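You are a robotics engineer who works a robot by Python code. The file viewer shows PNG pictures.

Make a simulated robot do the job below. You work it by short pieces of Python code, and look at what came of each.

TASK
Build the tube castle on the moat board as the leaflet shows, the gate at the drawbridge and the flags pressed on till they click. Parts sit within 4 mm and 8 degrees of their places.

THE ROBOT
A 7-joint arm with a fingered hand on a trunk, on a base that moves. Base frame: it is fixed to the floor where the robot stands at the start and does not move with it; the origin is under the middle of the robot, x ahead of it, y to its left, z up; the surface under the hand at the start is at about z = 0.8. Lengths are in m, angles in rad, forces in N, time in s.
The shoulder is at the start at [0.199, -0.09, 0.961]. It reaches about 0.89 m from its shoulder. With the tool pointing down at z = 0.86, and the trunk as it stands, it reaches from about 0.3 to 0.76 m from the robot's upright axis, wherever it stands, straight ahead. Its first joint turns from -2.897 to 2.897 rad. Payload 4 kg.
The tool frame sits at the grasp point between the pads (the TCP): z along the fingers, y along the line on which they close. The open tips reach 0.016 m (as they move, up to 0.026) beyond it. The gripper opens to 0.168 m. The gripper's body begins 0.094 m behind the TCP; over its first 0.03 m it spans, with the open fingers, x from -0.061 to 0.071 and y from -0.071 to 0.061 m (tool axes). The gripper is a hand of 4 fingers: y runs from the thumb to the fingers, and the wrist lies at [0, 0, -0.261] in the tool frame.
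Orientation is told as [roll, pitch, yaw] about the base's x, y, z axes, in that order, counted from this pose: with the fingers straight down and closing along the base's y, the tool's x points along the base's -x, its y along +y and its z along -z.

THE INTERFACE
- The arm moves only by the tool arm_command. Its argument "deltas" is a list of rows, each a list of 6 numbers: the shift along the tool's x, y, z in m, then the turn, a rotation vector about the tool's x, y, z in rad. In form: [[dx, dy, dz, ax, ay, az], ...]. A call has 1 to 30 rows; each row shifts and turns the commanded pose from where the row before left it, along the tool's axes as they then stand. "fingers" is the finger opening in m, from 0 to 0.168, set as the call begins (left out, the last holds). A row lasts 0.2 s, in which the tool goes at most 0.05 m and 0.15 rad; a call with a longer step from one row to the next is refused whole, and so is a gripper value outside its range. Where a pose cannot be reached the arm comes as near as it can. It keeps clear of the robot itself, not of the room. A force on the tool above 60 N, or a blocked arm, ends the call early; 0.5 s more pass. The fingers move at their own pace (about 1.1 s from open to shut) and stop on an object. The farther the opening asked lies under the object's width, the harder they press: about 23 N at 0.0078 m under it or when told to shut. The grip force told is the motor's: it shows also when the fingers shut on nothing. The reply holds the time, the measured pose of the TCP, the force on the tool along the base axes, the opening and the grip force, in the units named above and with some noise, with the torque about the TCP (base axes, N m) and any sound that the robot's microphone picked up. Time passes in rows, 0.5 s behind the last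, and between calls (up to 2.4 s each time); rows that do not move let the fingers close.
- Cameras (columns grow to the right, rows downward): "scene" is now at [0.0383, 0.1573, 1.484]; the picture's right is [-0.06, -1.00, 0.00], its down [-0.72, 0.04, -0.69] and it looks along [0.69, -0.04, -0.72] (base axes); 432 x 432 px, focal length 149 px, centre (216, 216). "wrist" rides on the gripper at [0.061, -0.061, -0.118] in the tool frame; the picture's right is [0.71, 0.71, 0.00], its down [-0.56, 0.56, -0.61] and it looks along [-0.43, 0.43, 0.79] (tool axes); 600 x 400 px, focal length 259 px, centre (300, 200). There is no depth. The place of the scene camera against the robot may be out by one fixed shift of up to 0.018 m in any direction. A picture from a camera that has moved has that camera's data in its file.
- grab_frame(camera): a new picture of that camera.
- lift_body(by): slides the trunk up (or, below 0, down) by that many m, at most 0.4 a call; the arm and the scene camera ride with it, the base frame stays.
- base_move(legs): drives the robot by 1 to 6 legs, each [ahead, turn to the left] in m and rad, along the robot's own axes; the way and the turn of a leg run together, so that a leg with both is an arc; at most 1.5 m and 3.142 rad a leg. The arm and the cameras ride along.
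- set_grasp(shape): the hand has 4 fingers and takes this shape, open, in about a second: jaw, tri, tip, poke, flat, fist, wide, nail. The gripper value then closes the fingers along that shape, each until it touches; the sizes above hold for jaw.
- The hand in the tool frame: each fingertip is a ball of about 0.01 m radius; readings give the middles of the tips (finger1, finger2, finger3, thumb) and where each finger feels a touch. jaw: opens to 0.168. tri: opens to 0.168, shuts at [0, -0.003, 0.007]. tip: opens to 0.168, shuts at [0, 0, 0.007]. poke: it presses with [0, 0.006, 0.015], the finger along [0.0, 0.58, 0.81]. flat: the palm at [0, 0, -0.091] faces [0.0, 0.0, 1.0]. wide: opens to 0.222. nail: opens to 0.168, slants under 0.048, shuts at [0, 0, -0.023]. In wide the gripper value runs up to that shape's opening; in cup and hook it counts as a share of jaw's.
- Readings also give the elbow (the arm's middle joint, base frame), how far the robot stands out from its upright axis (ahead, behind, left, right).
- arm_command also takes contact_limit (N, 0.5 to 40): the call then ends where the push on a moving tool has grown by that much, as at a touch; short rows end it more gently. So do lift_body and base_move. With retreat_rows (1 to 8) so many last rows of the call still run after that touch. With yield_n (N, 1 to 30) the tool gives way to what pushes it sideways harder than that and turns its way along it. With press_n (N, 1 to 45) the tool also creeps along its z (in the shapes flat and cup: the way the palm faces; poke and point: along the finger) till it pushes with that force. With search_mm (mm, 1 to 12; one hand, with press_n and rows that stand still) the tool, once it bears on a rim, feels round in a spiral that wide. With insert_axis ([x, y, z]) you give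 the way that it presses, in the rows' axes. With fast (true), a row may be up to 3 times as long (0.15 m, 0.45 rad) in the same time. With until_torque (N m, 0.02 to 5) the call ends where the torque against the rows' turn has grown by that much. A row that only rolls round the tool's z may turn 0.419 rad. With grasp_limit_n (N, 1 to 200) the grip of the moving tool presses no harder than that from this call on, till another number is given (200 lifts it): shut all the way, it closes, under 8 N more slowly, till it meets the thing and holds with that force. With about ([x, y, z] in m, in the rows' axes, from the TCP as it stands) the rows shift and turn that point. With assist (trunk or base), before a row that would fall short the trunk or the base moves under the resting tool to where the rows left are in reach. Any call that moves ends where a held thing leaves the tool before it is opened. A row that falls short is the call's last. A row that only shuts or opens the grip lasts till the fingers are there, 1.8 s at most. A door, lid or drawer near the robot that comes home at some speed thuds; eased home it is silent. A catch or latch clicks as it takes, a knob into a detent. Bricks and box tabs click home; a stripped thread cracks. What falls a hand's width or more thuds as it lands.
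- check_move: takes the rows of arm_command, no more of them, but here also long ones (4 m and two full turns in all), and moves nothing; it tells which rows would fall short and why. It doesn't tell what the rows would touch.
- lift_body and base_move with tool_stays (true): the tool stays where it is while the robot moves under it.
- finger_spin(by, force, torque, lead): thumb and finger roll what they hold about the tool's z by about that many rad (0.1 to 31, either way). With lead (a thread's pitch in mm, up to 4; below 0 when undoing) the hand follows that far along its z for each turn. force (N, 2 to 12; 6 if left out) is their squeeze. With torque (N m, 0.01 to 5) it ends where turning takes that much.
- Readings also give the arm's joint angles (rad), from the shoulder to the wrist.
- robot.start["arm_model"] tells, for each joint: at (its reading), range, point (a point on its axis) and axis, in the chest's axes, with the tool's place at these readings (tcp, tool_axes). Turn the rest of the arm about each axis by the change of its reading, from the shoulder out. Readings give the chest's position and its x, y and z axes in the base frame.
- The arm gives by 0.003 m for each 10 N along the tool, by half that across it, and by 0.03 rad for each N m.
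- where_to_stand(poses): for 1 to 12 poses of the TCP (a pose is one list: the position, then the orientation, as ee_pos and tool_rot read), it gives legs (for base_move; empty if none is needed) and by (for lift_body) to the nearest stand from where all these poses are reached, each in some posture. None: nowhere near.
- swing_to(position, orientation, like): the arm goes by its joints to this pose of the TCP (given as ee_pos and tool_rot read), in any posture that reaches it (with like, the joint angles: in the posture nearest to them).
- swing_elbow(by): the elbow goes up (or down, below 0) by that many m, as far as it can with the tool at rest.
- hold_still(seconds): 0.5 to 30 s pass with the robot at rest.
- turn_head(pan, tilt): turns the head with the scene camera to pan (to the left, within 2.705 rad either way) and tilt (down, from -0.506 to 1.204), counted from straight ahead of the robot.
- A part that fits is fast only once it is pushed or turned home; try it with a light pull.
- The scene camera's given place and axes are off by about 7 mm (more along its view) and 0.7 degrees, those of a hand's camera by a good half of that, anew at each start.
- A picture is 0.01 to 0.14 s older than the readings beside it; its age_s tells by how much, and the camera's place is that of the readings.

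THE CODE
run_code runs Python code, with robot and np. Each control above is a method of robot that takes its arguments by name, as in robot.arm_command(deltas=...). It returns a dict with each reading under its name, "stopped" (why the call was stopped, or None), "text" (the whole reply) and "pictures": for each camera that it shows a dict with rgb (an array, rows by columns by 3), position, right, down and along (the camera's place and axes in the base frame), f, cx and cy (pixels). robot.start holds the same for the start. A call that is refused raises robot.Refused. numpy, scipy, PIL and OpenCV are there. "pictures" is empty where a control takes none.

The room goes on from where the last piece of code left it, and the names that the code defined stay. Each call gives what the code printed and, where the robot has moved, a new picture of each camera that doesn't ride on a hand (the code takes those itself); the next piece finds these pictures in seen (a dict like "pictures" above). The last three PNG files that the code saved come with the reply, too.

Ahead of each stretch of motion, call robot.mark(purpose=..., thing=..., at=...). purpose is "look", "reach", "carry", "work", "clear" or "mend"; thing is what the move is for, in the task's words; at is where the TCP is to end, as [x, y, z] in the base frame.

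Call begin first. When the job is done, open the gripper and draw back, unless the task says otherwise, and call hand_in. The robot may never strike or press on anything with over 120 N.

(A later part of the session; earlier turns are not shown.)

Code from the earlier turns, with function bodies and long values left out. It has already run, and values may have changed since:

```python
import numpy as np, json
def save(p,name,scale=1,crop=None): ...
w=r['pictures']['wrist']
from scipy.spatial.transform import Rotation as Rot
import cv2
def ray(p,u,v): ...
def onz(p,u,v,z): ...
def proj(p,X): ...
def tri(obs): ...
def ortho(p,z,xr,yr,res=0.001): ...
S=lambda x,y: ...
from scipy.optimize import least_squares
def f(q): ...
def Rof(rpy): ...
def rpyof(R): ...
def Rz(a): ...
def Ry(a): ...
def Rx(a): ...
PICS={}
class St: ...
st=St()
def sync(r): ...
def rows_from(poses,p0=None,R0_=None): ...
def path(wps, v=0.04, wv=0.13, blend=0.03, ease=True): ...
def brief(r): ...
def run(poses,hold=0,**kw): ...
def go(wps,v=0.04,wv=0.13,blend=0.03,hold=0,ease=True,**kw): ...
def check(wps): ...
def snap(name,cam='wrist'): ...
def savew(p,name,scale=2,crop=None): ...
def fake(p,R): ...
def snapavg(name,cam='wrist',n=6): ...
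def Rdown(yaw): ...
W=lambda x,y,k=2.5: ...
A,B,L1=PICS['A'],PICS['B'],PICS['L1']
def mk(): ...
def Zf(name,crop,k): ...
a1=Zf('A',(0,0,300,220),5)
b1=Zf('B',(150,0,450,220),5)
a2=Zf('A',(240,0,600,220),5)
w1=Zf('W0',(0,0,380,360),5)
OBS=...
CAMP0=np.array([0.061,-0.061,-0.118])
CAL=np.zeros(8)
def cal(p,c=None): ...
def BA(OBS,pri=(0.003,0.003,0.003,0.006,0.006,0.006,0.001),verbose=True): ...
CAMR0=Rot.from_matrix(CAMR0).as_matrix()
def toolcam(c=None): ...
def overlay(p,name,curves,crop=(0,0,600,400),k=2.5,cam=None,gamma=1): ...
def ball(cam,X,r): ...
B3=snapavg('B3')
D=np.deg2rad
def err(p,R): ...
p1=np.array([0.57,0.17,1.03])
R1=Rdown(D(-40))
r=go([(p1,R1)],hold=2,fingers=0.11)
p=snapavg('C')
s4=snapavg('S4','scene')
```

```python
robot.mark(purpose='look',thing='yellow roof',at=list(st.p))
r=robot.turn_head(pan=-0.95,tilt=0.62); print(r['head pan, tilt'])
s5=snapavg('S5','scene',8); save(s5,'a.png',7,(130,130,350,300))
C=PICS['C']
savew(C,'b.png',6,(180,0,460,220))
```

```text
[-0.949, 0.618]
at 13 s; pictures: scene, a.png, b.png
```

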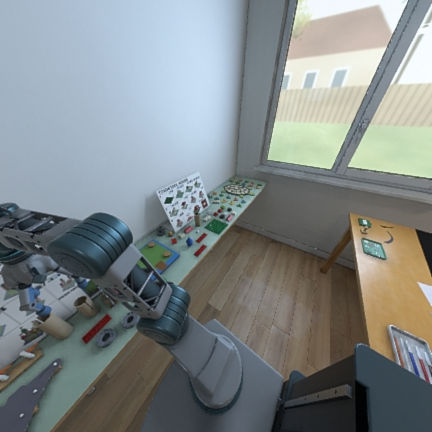

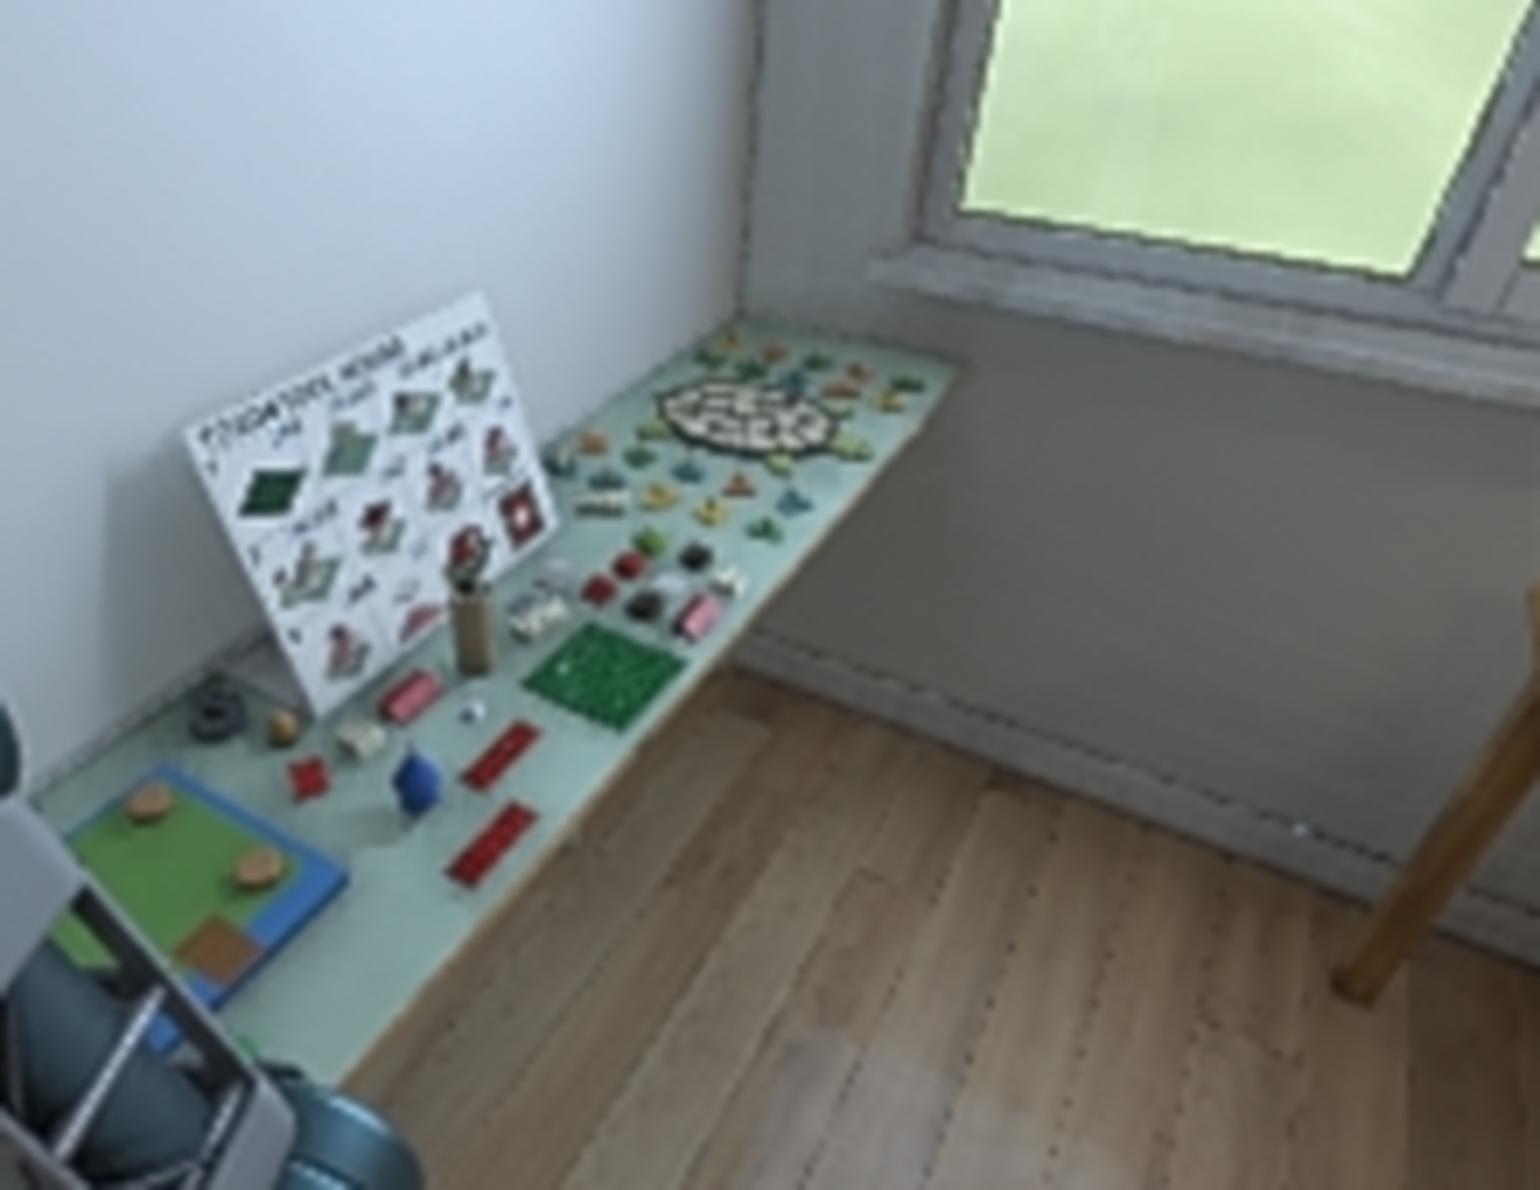

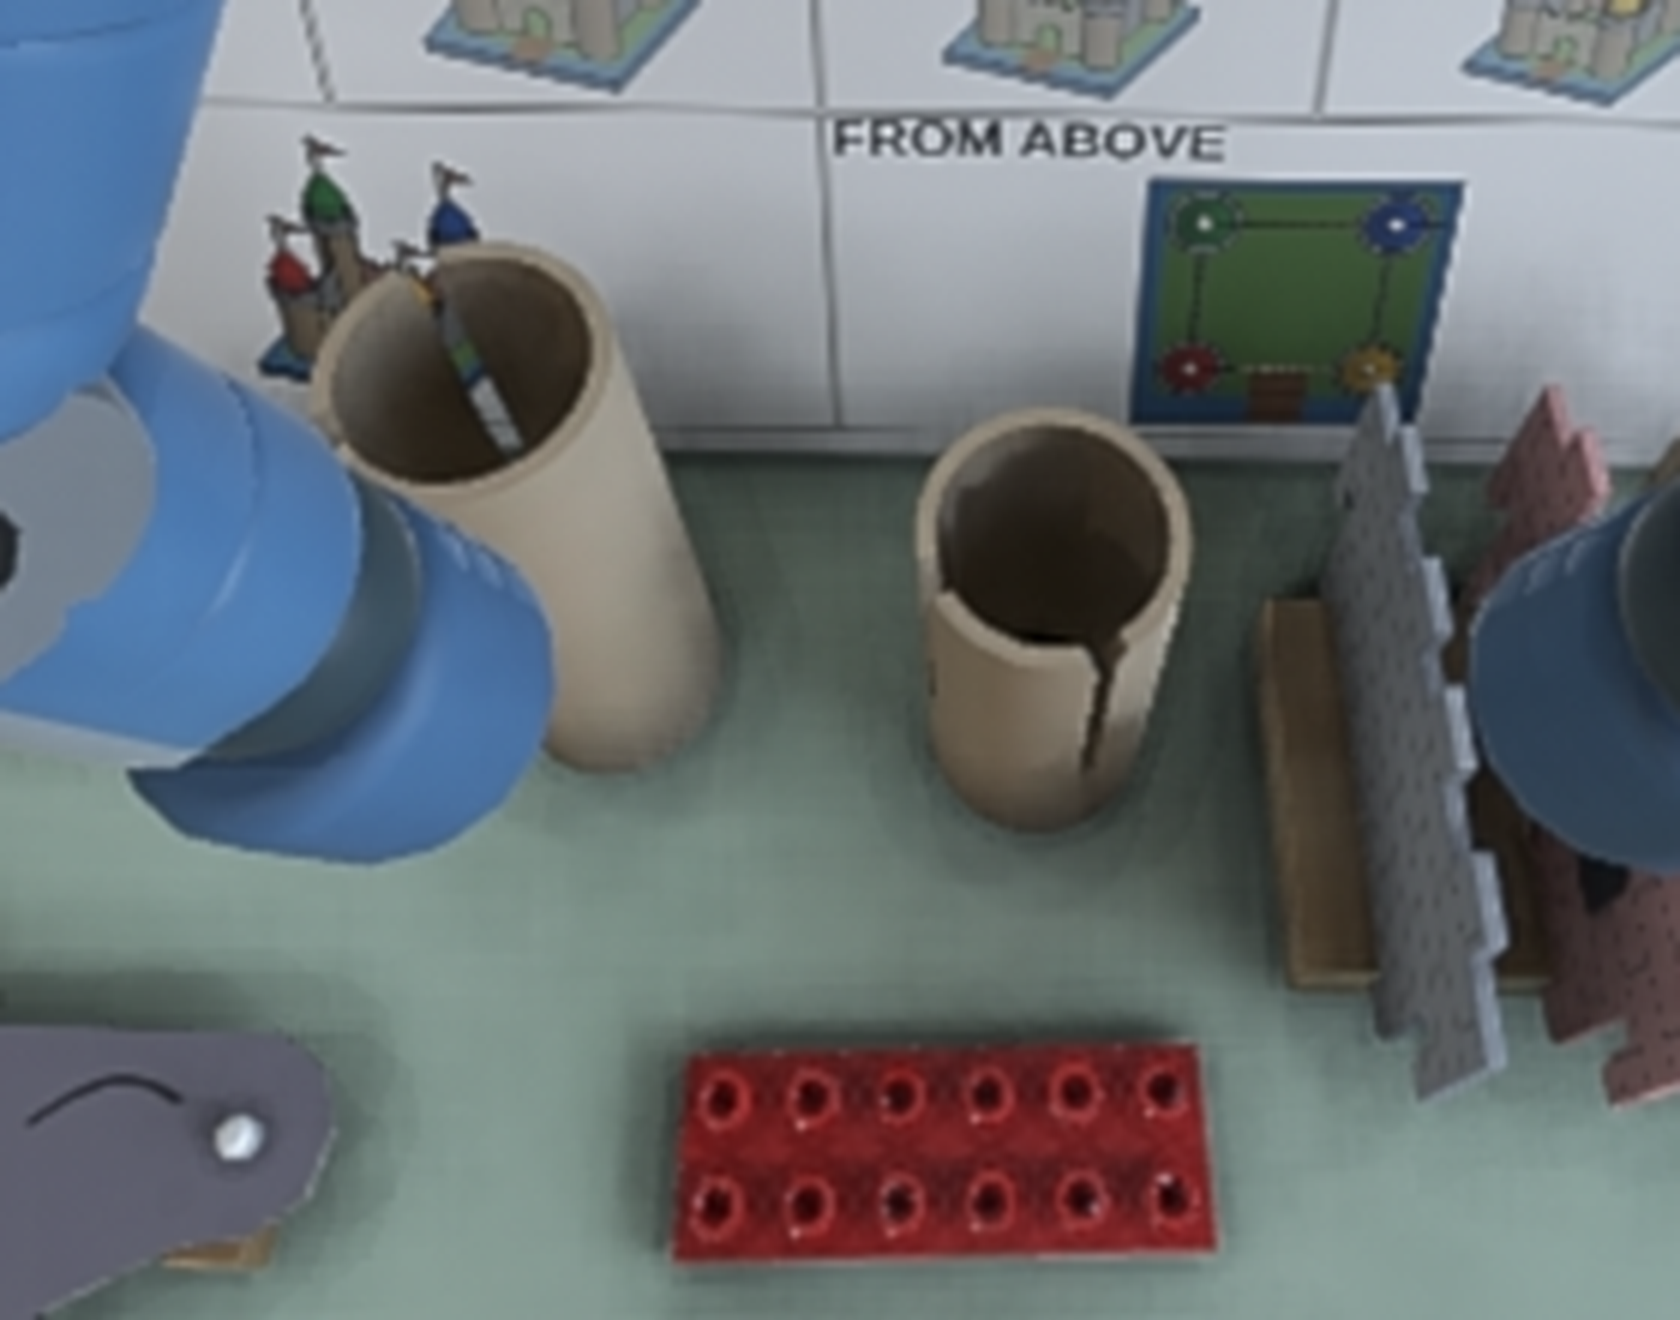

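```python
robot.mark(purpose='reach',thing='tall tube',at=[0.588,0.25,0.915])
p1=np.array([0.587,0.248,0.975]);R1=Rdown(D(-105))
r=go([(p1,R1)],hold=2,fingers=0.09); err(p1,R1)
p=snapavg('D'); savew(p,'a.png',2.5)
robot.mark(purpose='look',thing='yellow roof',at=list(st.p))
r=robot.turn_head(pan=0.6,tilt=0.75); brief(r)
s6=snapavg('S6','scene',8); save(s6,'b.png',7,(60,140,290,300))
```

```text
t 15.9 pos [0.5905, 0.2484, 0.9743] rot [0.0, 0.003, -1.832] F [0.2, -0.5, -1.0] T [-0.01, -0.01, -0.01] w 0.0901 gf 0.0 stop None
    ['mean force: [0.22, 0.13, 0.07]', "joints allow a turn about the tool's z of: [2.443, -3.84]"]
   err mm [ 3.5  0.4 -0.7] rot [ 0.0029 -0.0008  0.0006]
t 17.9 pos [0.5906, 0.2483, 0.9742] rot [0.0, 0.003, -1.831] F [0.6, 0.2, 0.6] T [0.0, 0.01, 0.03] w 0.0901 gf 0.0 stop None
at 18 s; pictures: scene, a.png, b.png
```

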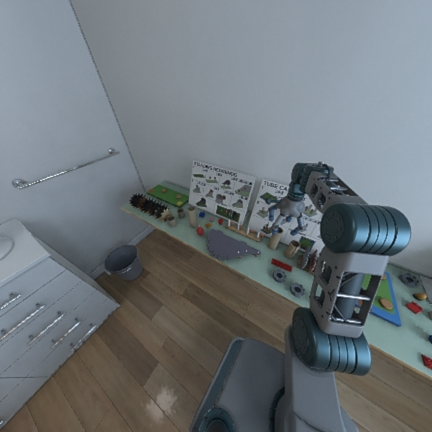

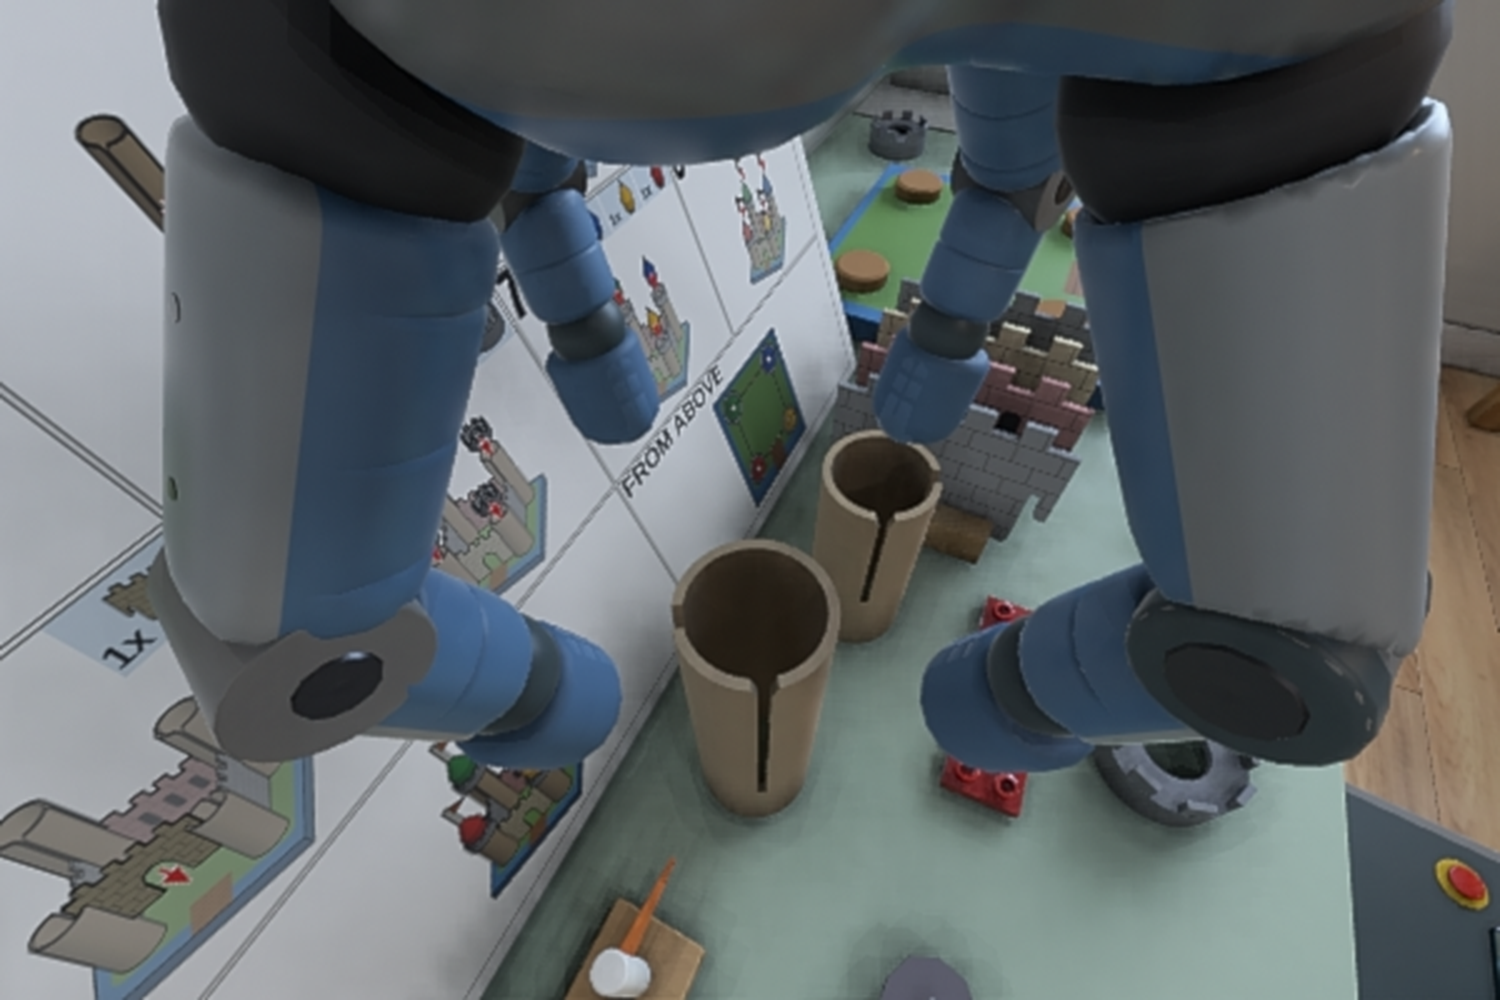

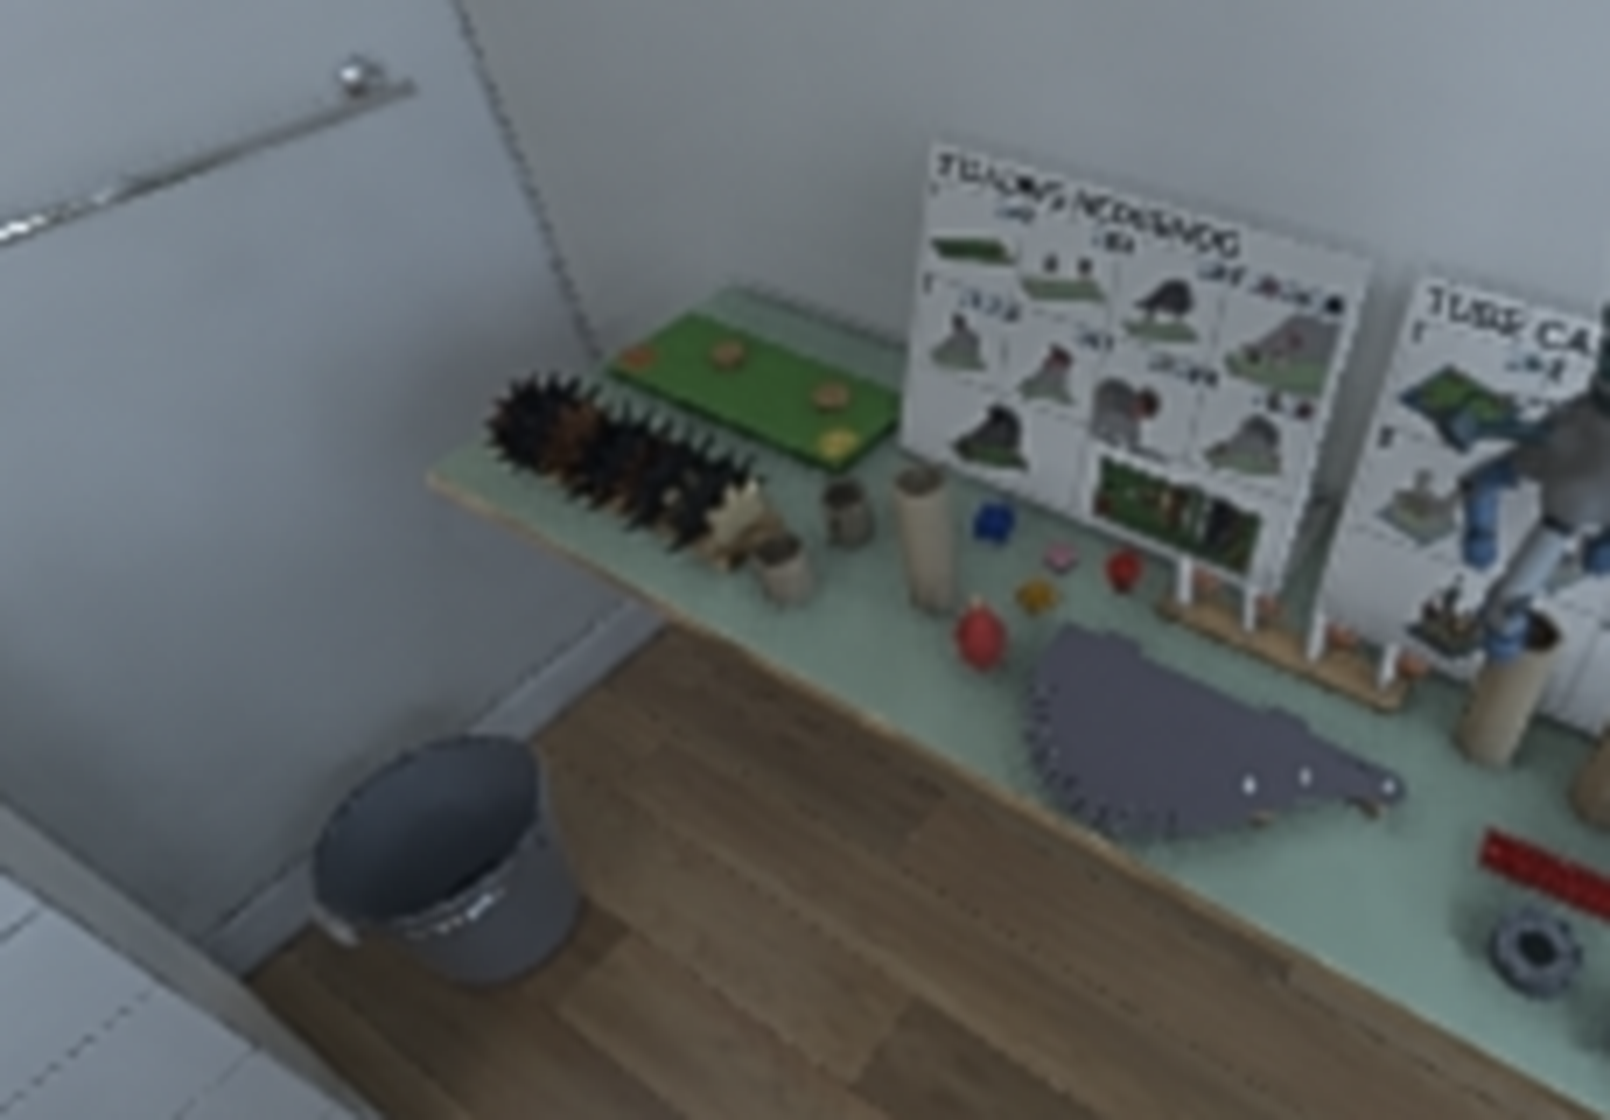

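```python
Dp=snapavg('D2')
def camtcp(p):
    C=Rot.from_matrix(np.stack([p['right'],p['down'],p['along']],1)).as_matrix(); R=C@CAMR0.T
    return p['position']-R@CAMP0,R
for n in('W0','L1','A','B','B3','C','D','D2'):
    p=PICS[n]; t,R=camtcp(p); print(n,t,np.round((t-p['tcp'])*1000,1),Rot.from_matrix(R@p['R'].T).as_rotvec())
savew(Dp,'a.png',7,(150,60,380,260))
savew(Dp,'b.png',7,(160,220,380,370))
savew(C,'c.png',6,(0,0,230,200))
```

```text
W0 [0.3397 0.1848 1.0487] [ 0.1  0.7 -1.5] [ 0.0018  0.0013 -0.0004]
L1 [0.5626 0.1615 1.1097] [-0.7 -1.2  0.5] [0.0023 0.0007 0.0005]
A [0.5563 0.0004 1.0645] [0.1 0.6 0.1] [-0.0009 -0.0024 -0.0011]
B [ 0.5529 -0.3091  1.0874] [0.9 0.6 0.7] [ 0.0013 -0.0009 -0.0017]
B3 [ 0.5531 -0.3077  1.0865] [ 1.1  2.  -0.2] [-0.0019 -0.0012 -0.0029]
C [0.5686 0.1714 1.029 ] [0.9 1.  0.4] [-0.0002  0.0002 -0.0009]
D [0.5896 0.2494 0.9748] [-0.9  1.   0.5] [ 0.0001  0.0006 -0.0003]
D2 [0.5897 0.2493 0.9747] [-0.8  0.9  0.4] [0.0002 0.0007 0.0011]
at 18 s; pictures: a.png, b.png, c.png
```

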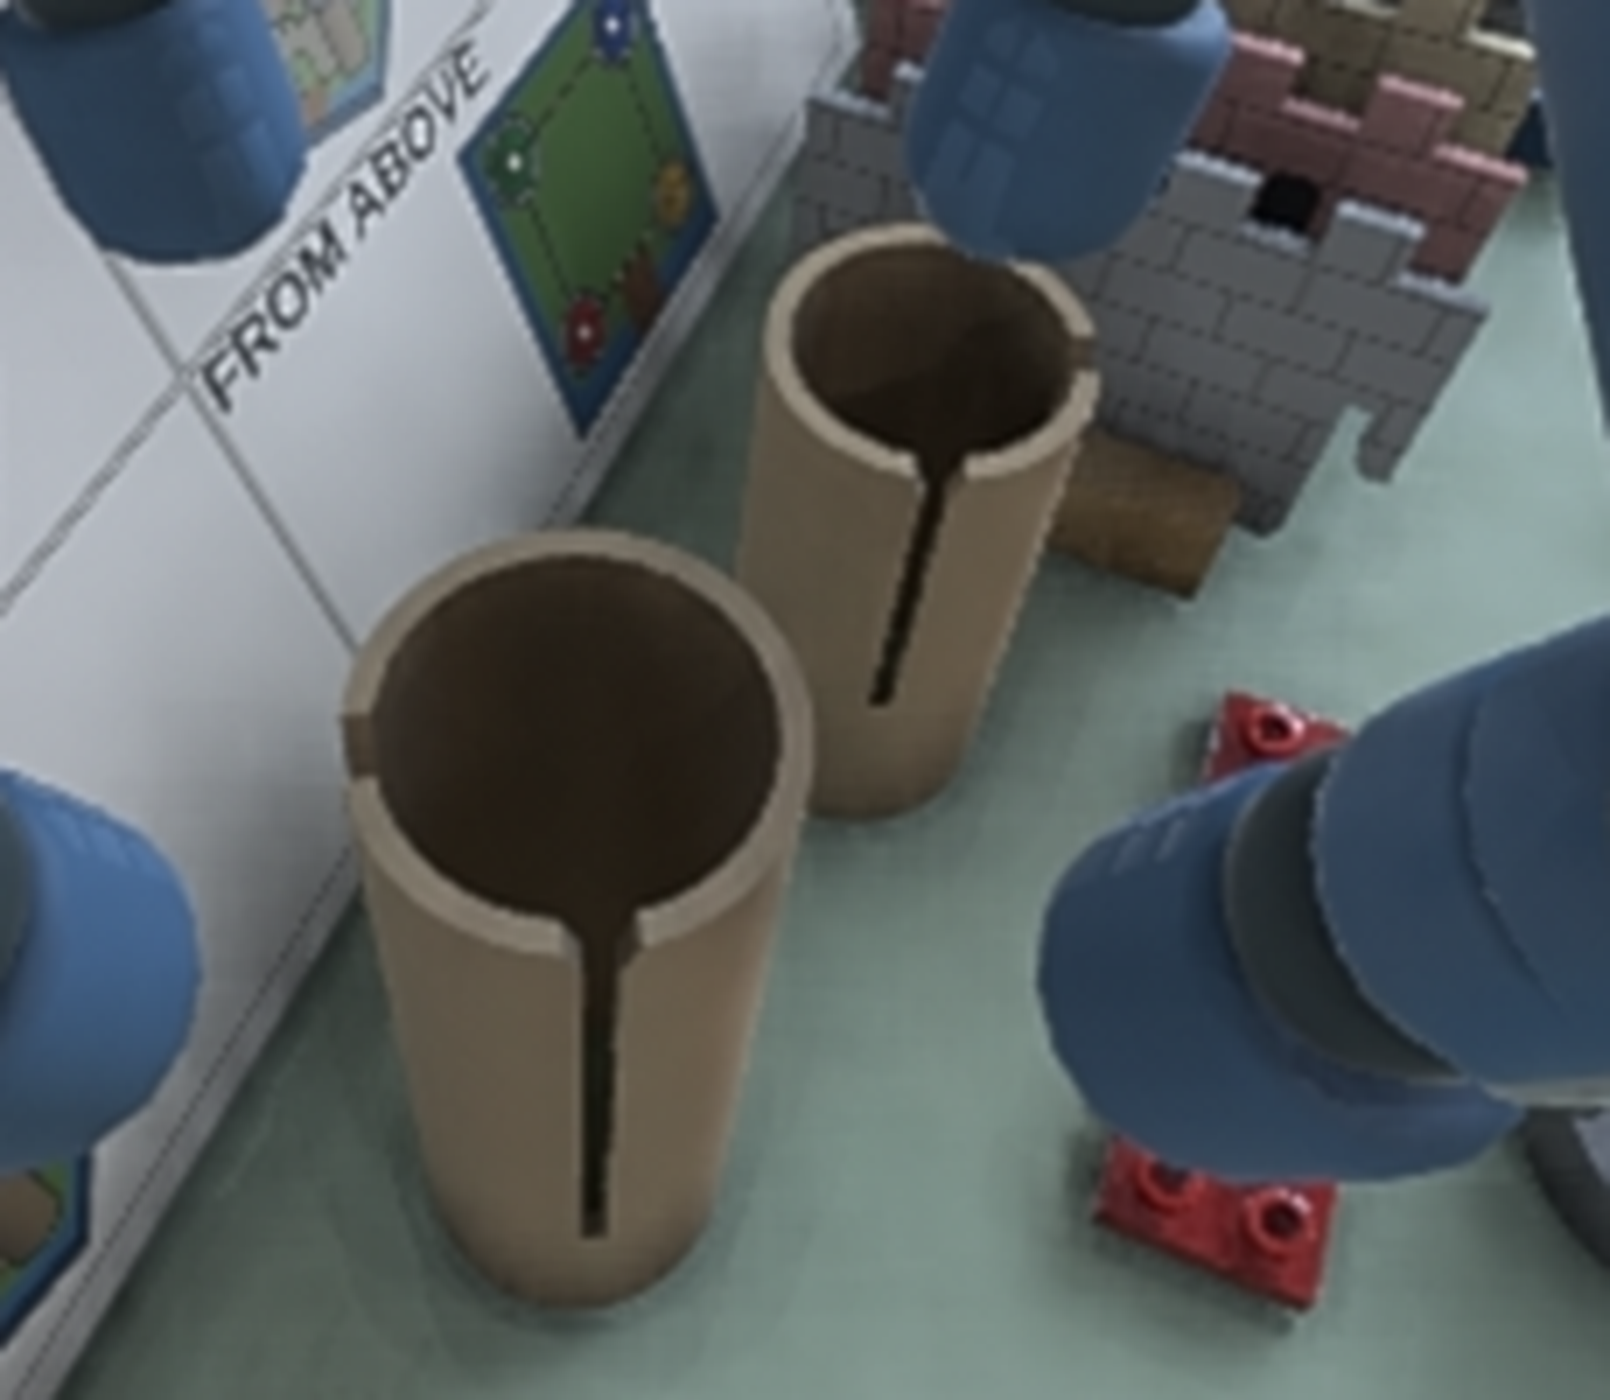

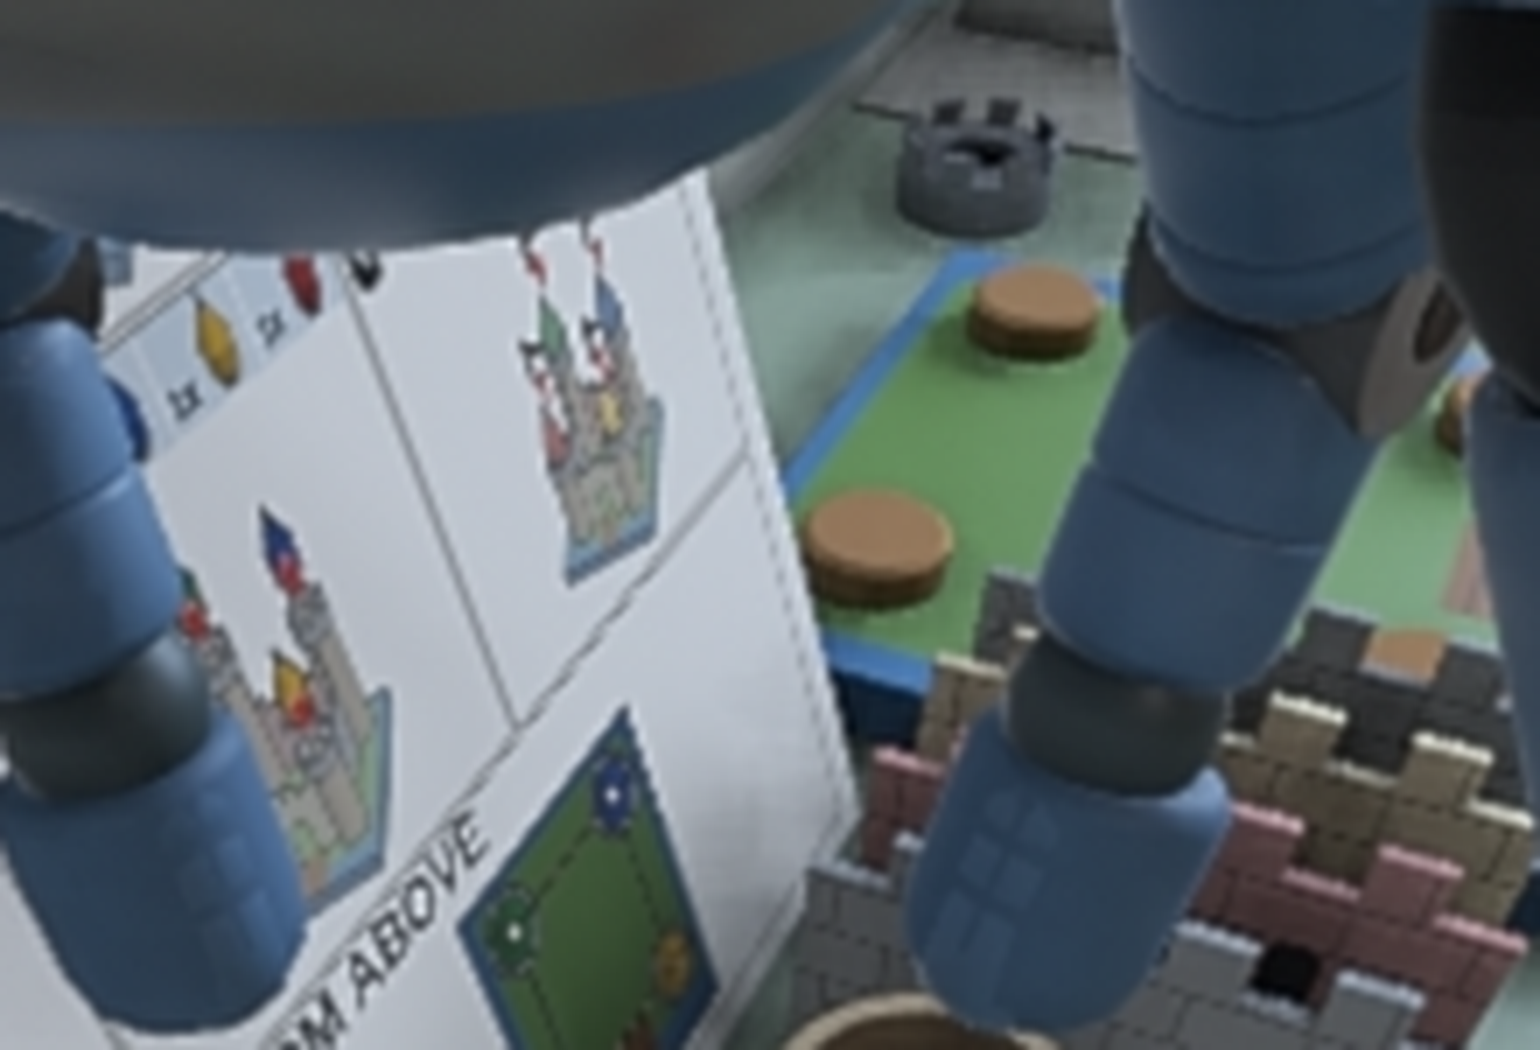

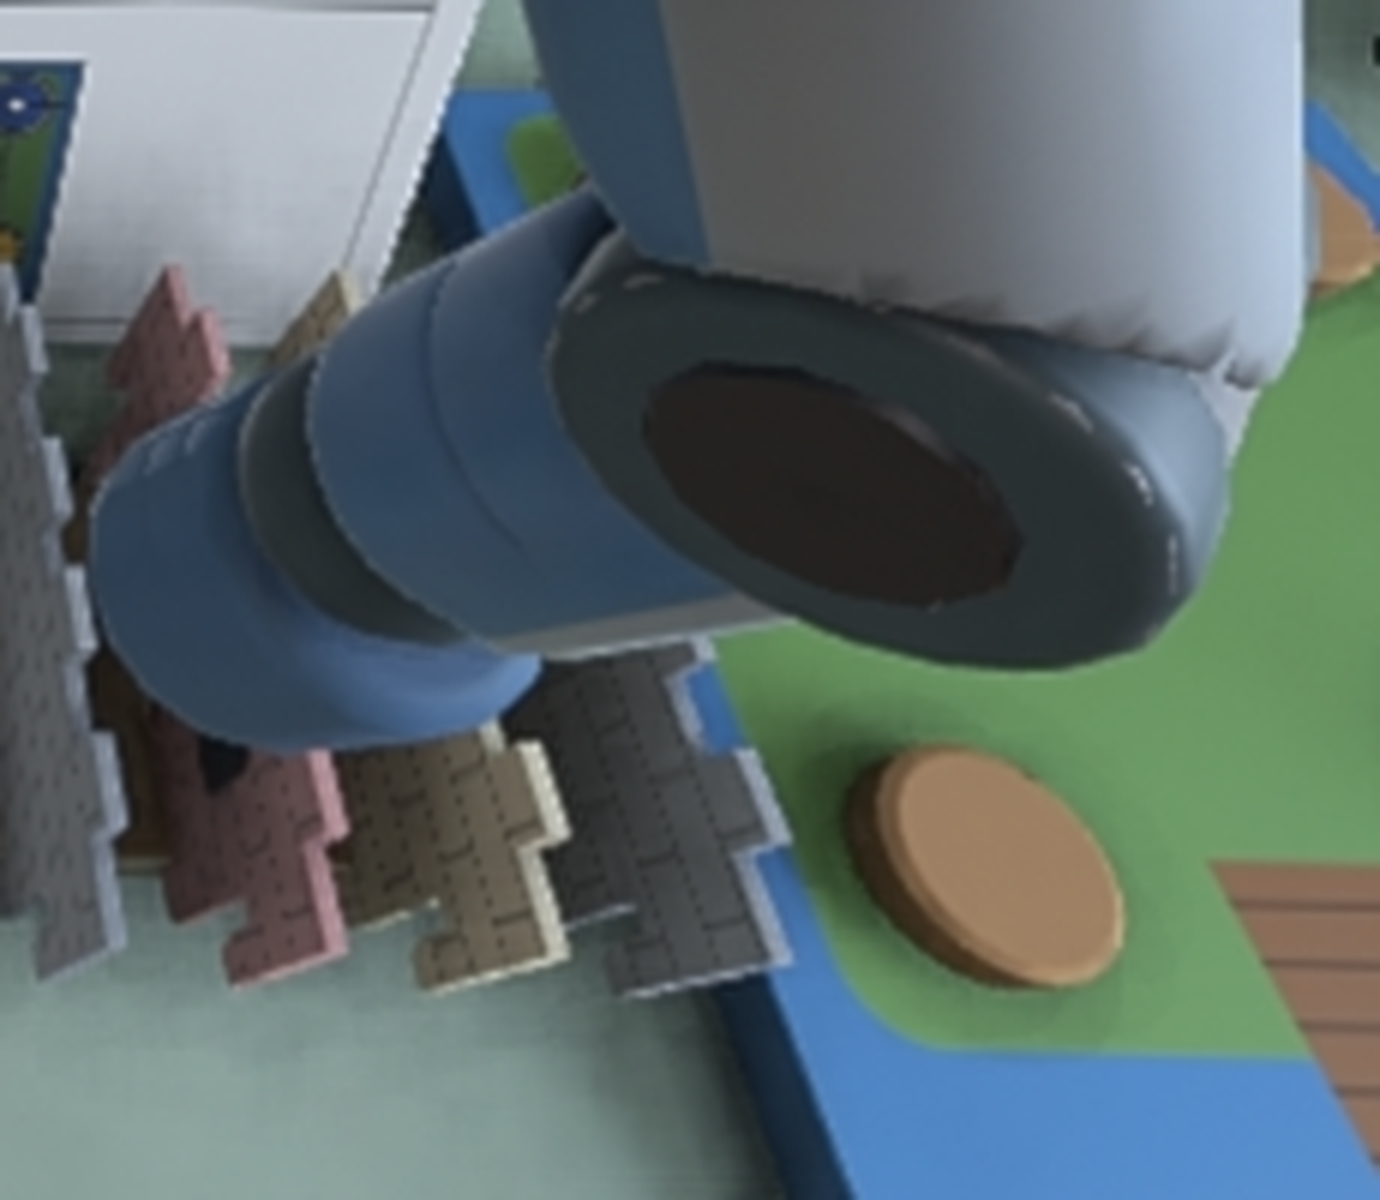

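```python
c1=Zf('C',(180,0,460,220),6); c3=Zf('C',(0,0,230,200),6); d1=Zf('D2',(150,60,380,260),7); d2=Zf('D2',(160,220,380,370),7)
cw=Zf('C',(0,0,600,400),2.5); dw=Zf('D2',(0,0,600,400),2.5)
def add(k,*o): OBS.setdefault(k,[]).extend(o)
add('lg',c1(1205,222),d1(514,161)); add('lb',c1(1396,225),d1(612,25)); add('lr',c1(1190,369),d1(584,331))
add('l78',c1(1318,115),d2(517,728)); add('l8',c3(432,6),d2(747,450))
add('l67',c1(821,110),d1(182,377))
add('pl1',c1(1163,1090),d1(1275,728)); add('pl3',c1(1076,1093)); add('pl2',c1(1171,1196)); add('pl4',c1(990,1201))
add('pl5',c1(722,1099),w1(731,915)); add('pl6',c1(717,1208),w1(706,947),d1(1282,1220))
add('nose',c1(238,1137)); add('slotS',c1(1087,771))
add('pBR',d2(1037,291)); add('pBL',a1(236,236),d2(878,529)); add('pFL',a1(329,690),c3(1004,861)); add('pFR',b1(404,743))
OBS.pop('pFR')
add('cBR',d2(957,249)); add('cBL',a1(90,166),c3(438,90)); add('brBL',a1(497,679),c3(1208,860))
add('flag4',dw(614,975)); add('l5ar',dw(176,877)); add('l56',dw(163,515))
SAMEZ=[['cBR','cFL','brBR','brFR','cBL','brBL'],['pBR','pBL','pFL'],['pl1','pl2','pl3','pl4','pl5','pl6'],['lg','lb'],['l8','l78','l67'],['l4','l56']]
UNSET={'L1','A','B'}
def cal(p,c=None,d=None):
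    c=CAL if c is None else c
    C=Rot.from_matrix(np.stack([p['right'],p['down'],p['along']],1)).as_matrix()
    C2=C@Rot.from_rotvec(c[3:6]).as_matrix(); pos=p['position']+C@c[:3]
    if d is None: d=p.get('adj')
    if d is not None: C2=Rot.from_rotvec(d[3:]).as_matrix()@C2; pos=pos+d[:3]
    q=dict(p); q.update(position=pos,right=C2[:,0],down=C2[:,1],along=C2[:,2],f=p['f']*(1+c[6]))
    return q
def BA(OBS,pri=(0.004,0.004,0.005,0.006,0.006,0.006,0.0005),verbose=True,sp=0.0006,sr=0.001,store=False):
    names=[k for k in OBS if len(OBS[k])>1]; views=sorted({o[0] for k in names for o in OBS[k]}); nv=len(views)
    X0=np.array([tri([(PICS[n],u,v) for n,u,v in OBS[k]])[0] for k in names]); ix={k:i for i,k in enumerate(names)}
    per={n:(np.array([ix[k] for k in names for o in OBS[k] if o[0]==n]),np.array([o[1:] for k in names for o in OBS[k] if o[0]==n])) for n in views}
    sg=np.array([np.r_[[sp]*3,[sr]*3]*(2.5 if n in UNSET else 1) for n in views])
    def res(x):
        c=x[:7]; d=x[7:7+6*nv].reshape(-1,6); X=x[7+6*nv:].reshape(-1,3)
        o=[((proj(cal(PICS[n],c,d[i]),X[per[n][0]])-per[n][1])/0.35).ravel() for i,n in enumerate(views)]
        for g in SAMEZ:
            z=X[[ix[k] for k in g if k in ix],2]; o.append((z-z.mean())/0.0003)
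        return np.r_[np.concatenate(o),(d/sg).ravel(),c/np.array(pri)]
    o=least_squares(res,np.r_[np.zeros(7+6*nv),X0.ravel()],loss='soft_l1',x_scale='jac')
    sd=np.sqrt(np.diag(np.linalg.inv(o.jac.T@o.jac))); c=o.x[:7]; d=dict(zip(views,o.x[7:7+6*nv].reshape(-1,6)))
    print('cal',c,'\nsd ',sd[:7],'cost',o.cost)
    X=dict(zip(names,o.x[7+6*nv:].reshape(-1,3)))
    if verbose:
        for n in views: print(n,np.round(d[n]*1000,1))
        for k in names:
            e=np.array([proj(cal(PICS[n],c,d[n]),X[k])-[u,v] for n,u,v in OBS[k]]); print(k,X[k],len(e),round(np.abs(e).max(),1))
    if store:
        CAL[:7]=c
        for n in views: PICS[n]['adj']=d[n]
    return c,X
c,X=BA(OBS,store=True)
```

```text
cal [ 0.0037 -0.0015  0.0032 -0.0035  0.0047 -0.0032 -0.    ] 
sd  [0.001  0.002  0.0025 0.0018 0.0027 0.0025 0.0005] cost 32.73686104803993
A [-1.6 -0.9  1.1  2.7 -0.9  0.6]
B [-0.8  0.1  0.7  0.2 -0.4  2.5]
C [-0.1  0.3 -0.3  0.8  0.3 -0.3]
D2 [ 0.1 -0.2 -0.6 -0.4  0.1 -0.2]
L1 [0.4 1.2 0.8 0.7 0.3 1.4]
W0 [ 0.2 -0.2  0.4 -1.  -0.6  0.1]
cBR [ 0.7389 -0.2419  0.8218] 4 0.6
cFL [ 0.4953 -0.0387  0.8217] 2 0.2
brBR [ 0.5634 -0.1658  0.8219] 2 0.2
brFR [ 0.5046 -0.1704  0.8219] 2 0.2
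pBR [ 0.6985 -0.2021  0.8321] 4 0.8
stud [ 0.6385 -0.425   0.8258] 2 0.1
pl1 [0.521  0.1353 0.8128] 4 0.1
pl2 [0.5051 0.1341 0.8128] 3 0.4
pl3 [0.5191 0.1512 0.8129] 3 0.1
pl4 [0.5015 0.1653 0.8129] 3 0.4
nose [0.4984 0.2963 0.8219] 3 0.3
slotS [0.567  0.1526 0.843 ] 3 0.3
flag4 [0.5875 0.3387 0.861 ] 3 0.2
lg [0.6721 0.134  0.871 ] 4 0.2
lb [0.6749 0.0939 0.8708] 4 0.2
lr [0.6582 0.1329 0.8333] 4 0.2
l8 [0.6892 0.0153 0.8956] 4 0.4
l4 [0.7195 0.017  0.9788] 2 1.0
l78 [0.6831 0.1142 0.8959] 4 0.4
lar [0.7314 0.0603 1.0183] 2 0.1
l56 [0.699  0.3172 0.9789] 3 0.8
lar2 [0.7159 0.2733 1.0215] 2 0.0
l5ar [0.6733 0.3706 0.9224] 3 0.2
l5c [0.668  0.355  0.8987] 2 0.1
l8bl [0.7056 0.0492 0.9434] 3 0.5
l67 [0.6756 0.2147 0.8957] 2 0.1
pl5 [0.5124 0.2146 0.8128] 2 0.2
pl6 [0.4965 0.2127 0.8128] 3 0.2
pBL [ 0.6888 -0.0675  0.8323] 2 0.4
pFL [ 0.5546 -0.0772  0.8323] 2 0.3
cBL [ 0.7229 -0.0242  0.8219] 2 0.7
brBL [ 0.5605 -0.123   0.8218] 2 0.3
at 18 s; pictures: none, as the robot has not moved
```

```python
from scipy.ndimage import map_coordinates, gaussian_filter
def circ(c,r,a0=0,a1=360,n=60,R=None):
    t=D(np.linspace(a0,a1,n,endpoint=False)); P=np.stack([r*np.cos(t),r*np.sin(t),0*t],1)
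    return np.asarray(c)+(P if R is None else P@R.T)
def edgesnap(p,uv,nrm,rng=2.5,pol=0,thr=4,chan=None):
    im=p['rgb'].astype(float); ts=np.arange(-rng-1,rng+1.01,0.25)
    P=uv[:,None,:]+ts[None,:,None]*nrm[:,None,:]
    V=np.stack([map_coordinates(im[...,k],[P[...,1]-0.5,P[...,0]-0.5],order=3,mode='nearest') for k in range(3)],-1)
    G=(V[:,4:]-V[:,:-4]); tt=ts[2:-2]
    if chan is not None: g=G@np.array(chan,float)
    elif pol: g=pol*G.mean(-1)
    else: g=np.linalg.norm(G,axis=-1)/1.7
    i=g.argmax(1); ok=(i>0)&(i<len(tt)-1)&(g.max(1)>thr); i=np.clip(i,1,len(tt)-2); k=np.arange(len(i))
    a,b,c_=g[k,i-1],g[k,i],g[k,i+1]; t=tt[i]+0.25*0.5*(a-c_)/np.minimum(a-2*b+c_,-1e-6)
    ok&=(uv[:,0]>2)&(uv[:,0]<im.shape[1]-2)&(uv[:,1]>2)&(uv[:,1]<im.shape[0]-2)
    return uv+t[:,None]*nrm,ok
def fitmodel(model,x0,free,rngs=(4,2.5,1.5),prior=None):
    # model(x)-> list of (pic, cam, pts3d, tangent pts3d, opts)
    x=np.array(x0,float); free=list(free)
    for rng in rngs:
        E=[]
        for p,cam,P,P2,opt in model(x):
            uv=proj(cam,P); t=proj(cam,P2)-uv; t/=np.linalg.norm(t,axis=1)[:,None]; nrm=np.stack([-t[:,1],t[:,0]],1)
            if 'out' in opt: nrm*=np.sign(((uv-proj(cam,opt['out']))*nrm).sum(1))[:,None]
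            e,ok=edgesnap(p,uv,nrm,rng,opt.get('pol',0),opt.get('thr',4),opt.get('chan')); E.append((e,ok,nrm))
        def res(y):
            xx=x.copy(); xx[free]=y
            o=[(((proj(cam,P)-e)*nrm).sum(1))[ok] for (p,cam,P,_,_),(e,ok,nrm) in zip(model(xx),E)]
            if prior is not None: o.append(prior(xx))
            return np.concatenate(o)
        o=least_squares(res,x[free],loss='cauchy',f_scale=0.3,x_scale=1e-3); x[free]=o.x
    print('  fit',x,'n',len(o.fun),'med px',round(float(np.median(np.abs(o.fun))),2))
    return x,E
def cpart(p,cam,c,r,a0=0,a1=360,n=60,R=None,**opt):
    return (p,cam,circ(c,r,a0,a1,n,R),circ(c,r,a0+0.5,a1+0.5,n,R),dict(out=np.asarray(c),**opt))
def fitcirc(names,x0,free=(0,1,2,3),rngs=(4,2.5,1.5),**opt):
    cams=[cal(PICS[n]) for n in names]
    return fitmodel(lambda x:[cpart(PICS[n],cm,x[:3],x[3],**opt) for n,cm in zip(names,cams)],x0,free,rngs)[0]
def T(*obs):
    X_,e=tri([(cal(PICS[n]),u,v) for n,u,v in obs]); return X_
def Oz(o,z): return onz(cal(PICS[o[0]]),o[1],o[2],z)
t0=T(c1(462,367),d1(578,737)); s0_=T(c1(1054,532),d1(935,350)); print(t0,s0_)
tall1=fitcirc(['C','D2'],[*t0,0.018],pol=1); short1=fitcirc(['C','D2'],[*s0_,0.018],pol=1)
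to=fitcirc(['C','D2'],[*tall1[:3],0.021],free=[3],rngs=(2,1.5))
print('slot mouth',Oz(d1(562,950),tall1[2])-tall1[:3],Oz(d1(642,942),tall1[2])-tall1[:3],Oz(d1(343,716),tall1[2])-tall1[:3],Oz(d1(348,778),tall1[2])-tall1[:3])
print('D2 tcp',camtcp(Dp)[0])
overlay(Dp,'a.png',[circ(tall1[:3],tall1[3]),circ(tall1[:3],to[3]),circ([*tall1[:2],0.8],to[3]),circ(short1[:3],short1[3]),circ([*short1[:2],0.8],to[3])],crop=(200,60,360,240),k=7)
```

```text
[0.5904 0.2537 0.936 ] [0.5871 0.1628 0.9014]
  fit [0.5907 0.2533 0.9368 0.0192] n 117 med px 0.16
  fit [0.5873 0.163  0.902  0.0191] n 117 med px 0.1
  fit [0.5907 0.2533 0.9368 0.0192] n 109 med px 0.15
slot mouth [-0.0098  0.0194  0.    ] [-0.0155  0.0153  0.    ] [0.0195 0.0102 0.    ] [0.0155 0.0153 0.    ]
D2 tcp [0.5897 0.2493 0.9747]
at 18 s; pictures: a.png
```

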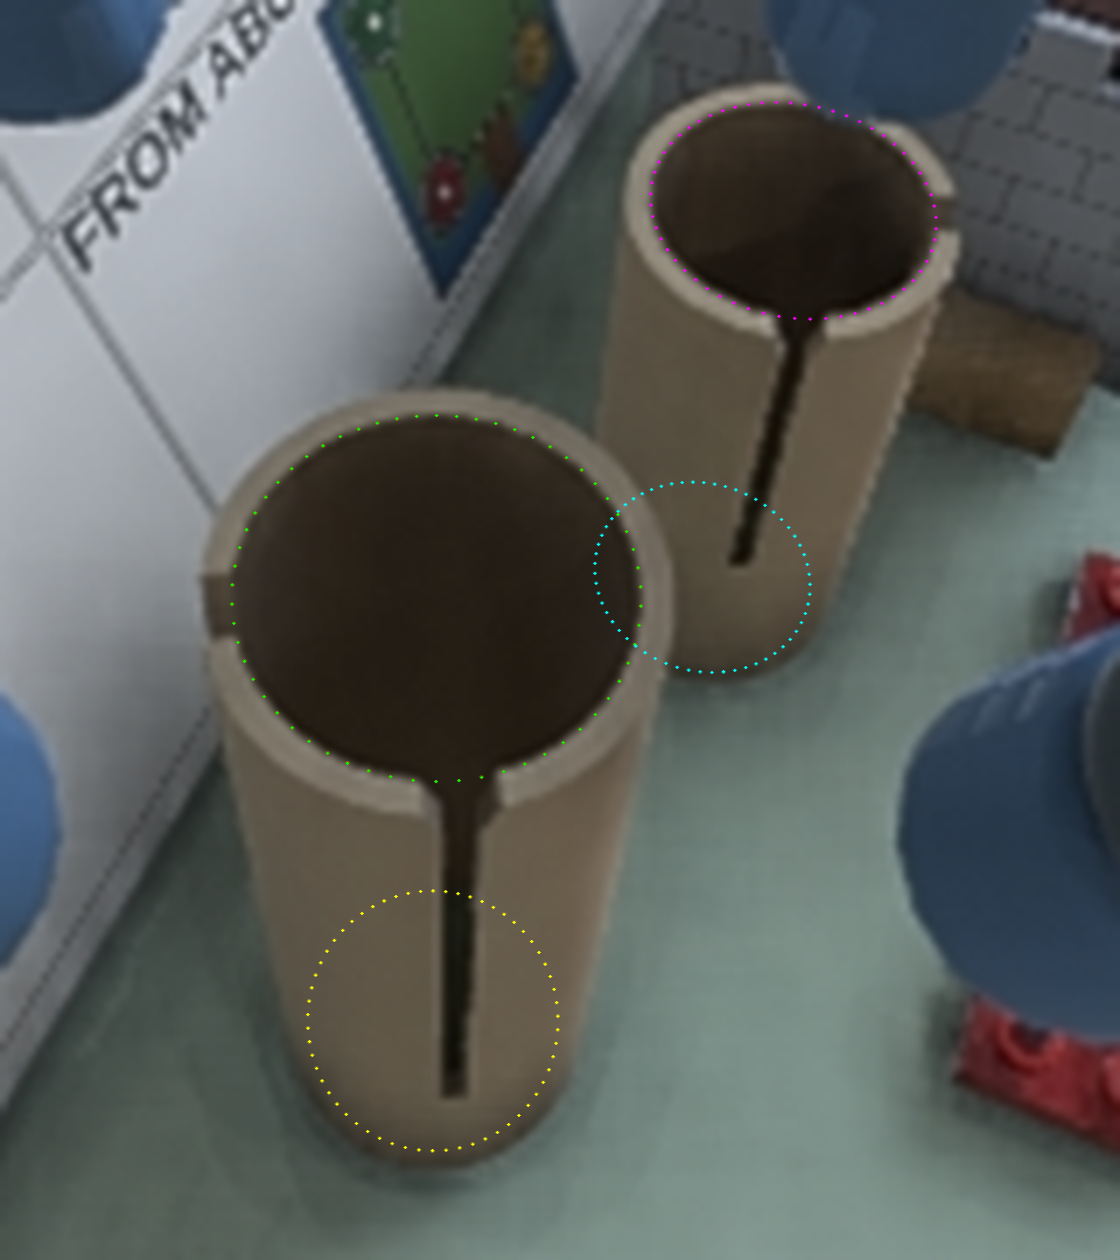

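```python
def sync(r):
    st.r=r; st.ee=np.array(r['ee_pos']); st.Ree=Rof(r['tool_rot'])
    q=robot.grab_frame(camera='wrist')['pictures']['wrist']; st.p,st.R=camtcp(q)
sync(st.r if False else r)
TZ=0.802; BYAW=D(4.12)
PEG=dict(BL=np.array([0.6888,-0.0675]),BR=np.array([0.6985,-0.2021]),FL=np.array([0.5546,-0.0772]),FR=np.array([0.5643,-0.2118]))
def grip(w,lim,n=1,**kw):
    r=robot.arm_command(deltas=[[0.]*6]*n,fingers=w,grasp_limit_n=lim,**kw); sync(r); brief(r); print('   ',r['fingertips']); return r
pg=np.array([tall1[0],tall1[1],0.922]);Rg=Rdown(D(-98.9))
robot.mark(purpose='reach',thing='tall tube',at=list(pg))
r=go([(pg,Rg)],v=0.025,hold=1,fingers=0.066); err(pg,Rg)
p=snapavg('E'); savew(p,'a.png',2.5)
x=fitcirc(['E'],tall1,free=(0,1,2),pol=1); print('tube - tcp',x[:3]-st.p,r['fingertips'])
```

```text
t 19.2 pos [0.5906, 0.2503, 0.9235] rot [0.001, -0.008, -1.727] F [0.2, 0.2, -0.7] T [-0.02, 0.03, -0.02] w 0.0667 gf 0.1 stop None
    ["joints allow a turn about the tool's z of: [2.443, -3.84]"]
   err mm [ 2.2 -2.4  0.1] rot [-0.0075  0.0003 -0.0016]
  fit [0.5925 0.2532 0.9359 0.0192] n 56 med px 0.1
tube - tcp [-0.0003  0.0023  0.0138] [[0.0417, -0.0004, 0.0062], [-0.0001, 0.042, 0.006], [-0.0419, -0.0004, 0.006], [0.0, -0.042, 0.0071]]
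at 19 s; pictures: scene, a.png
```

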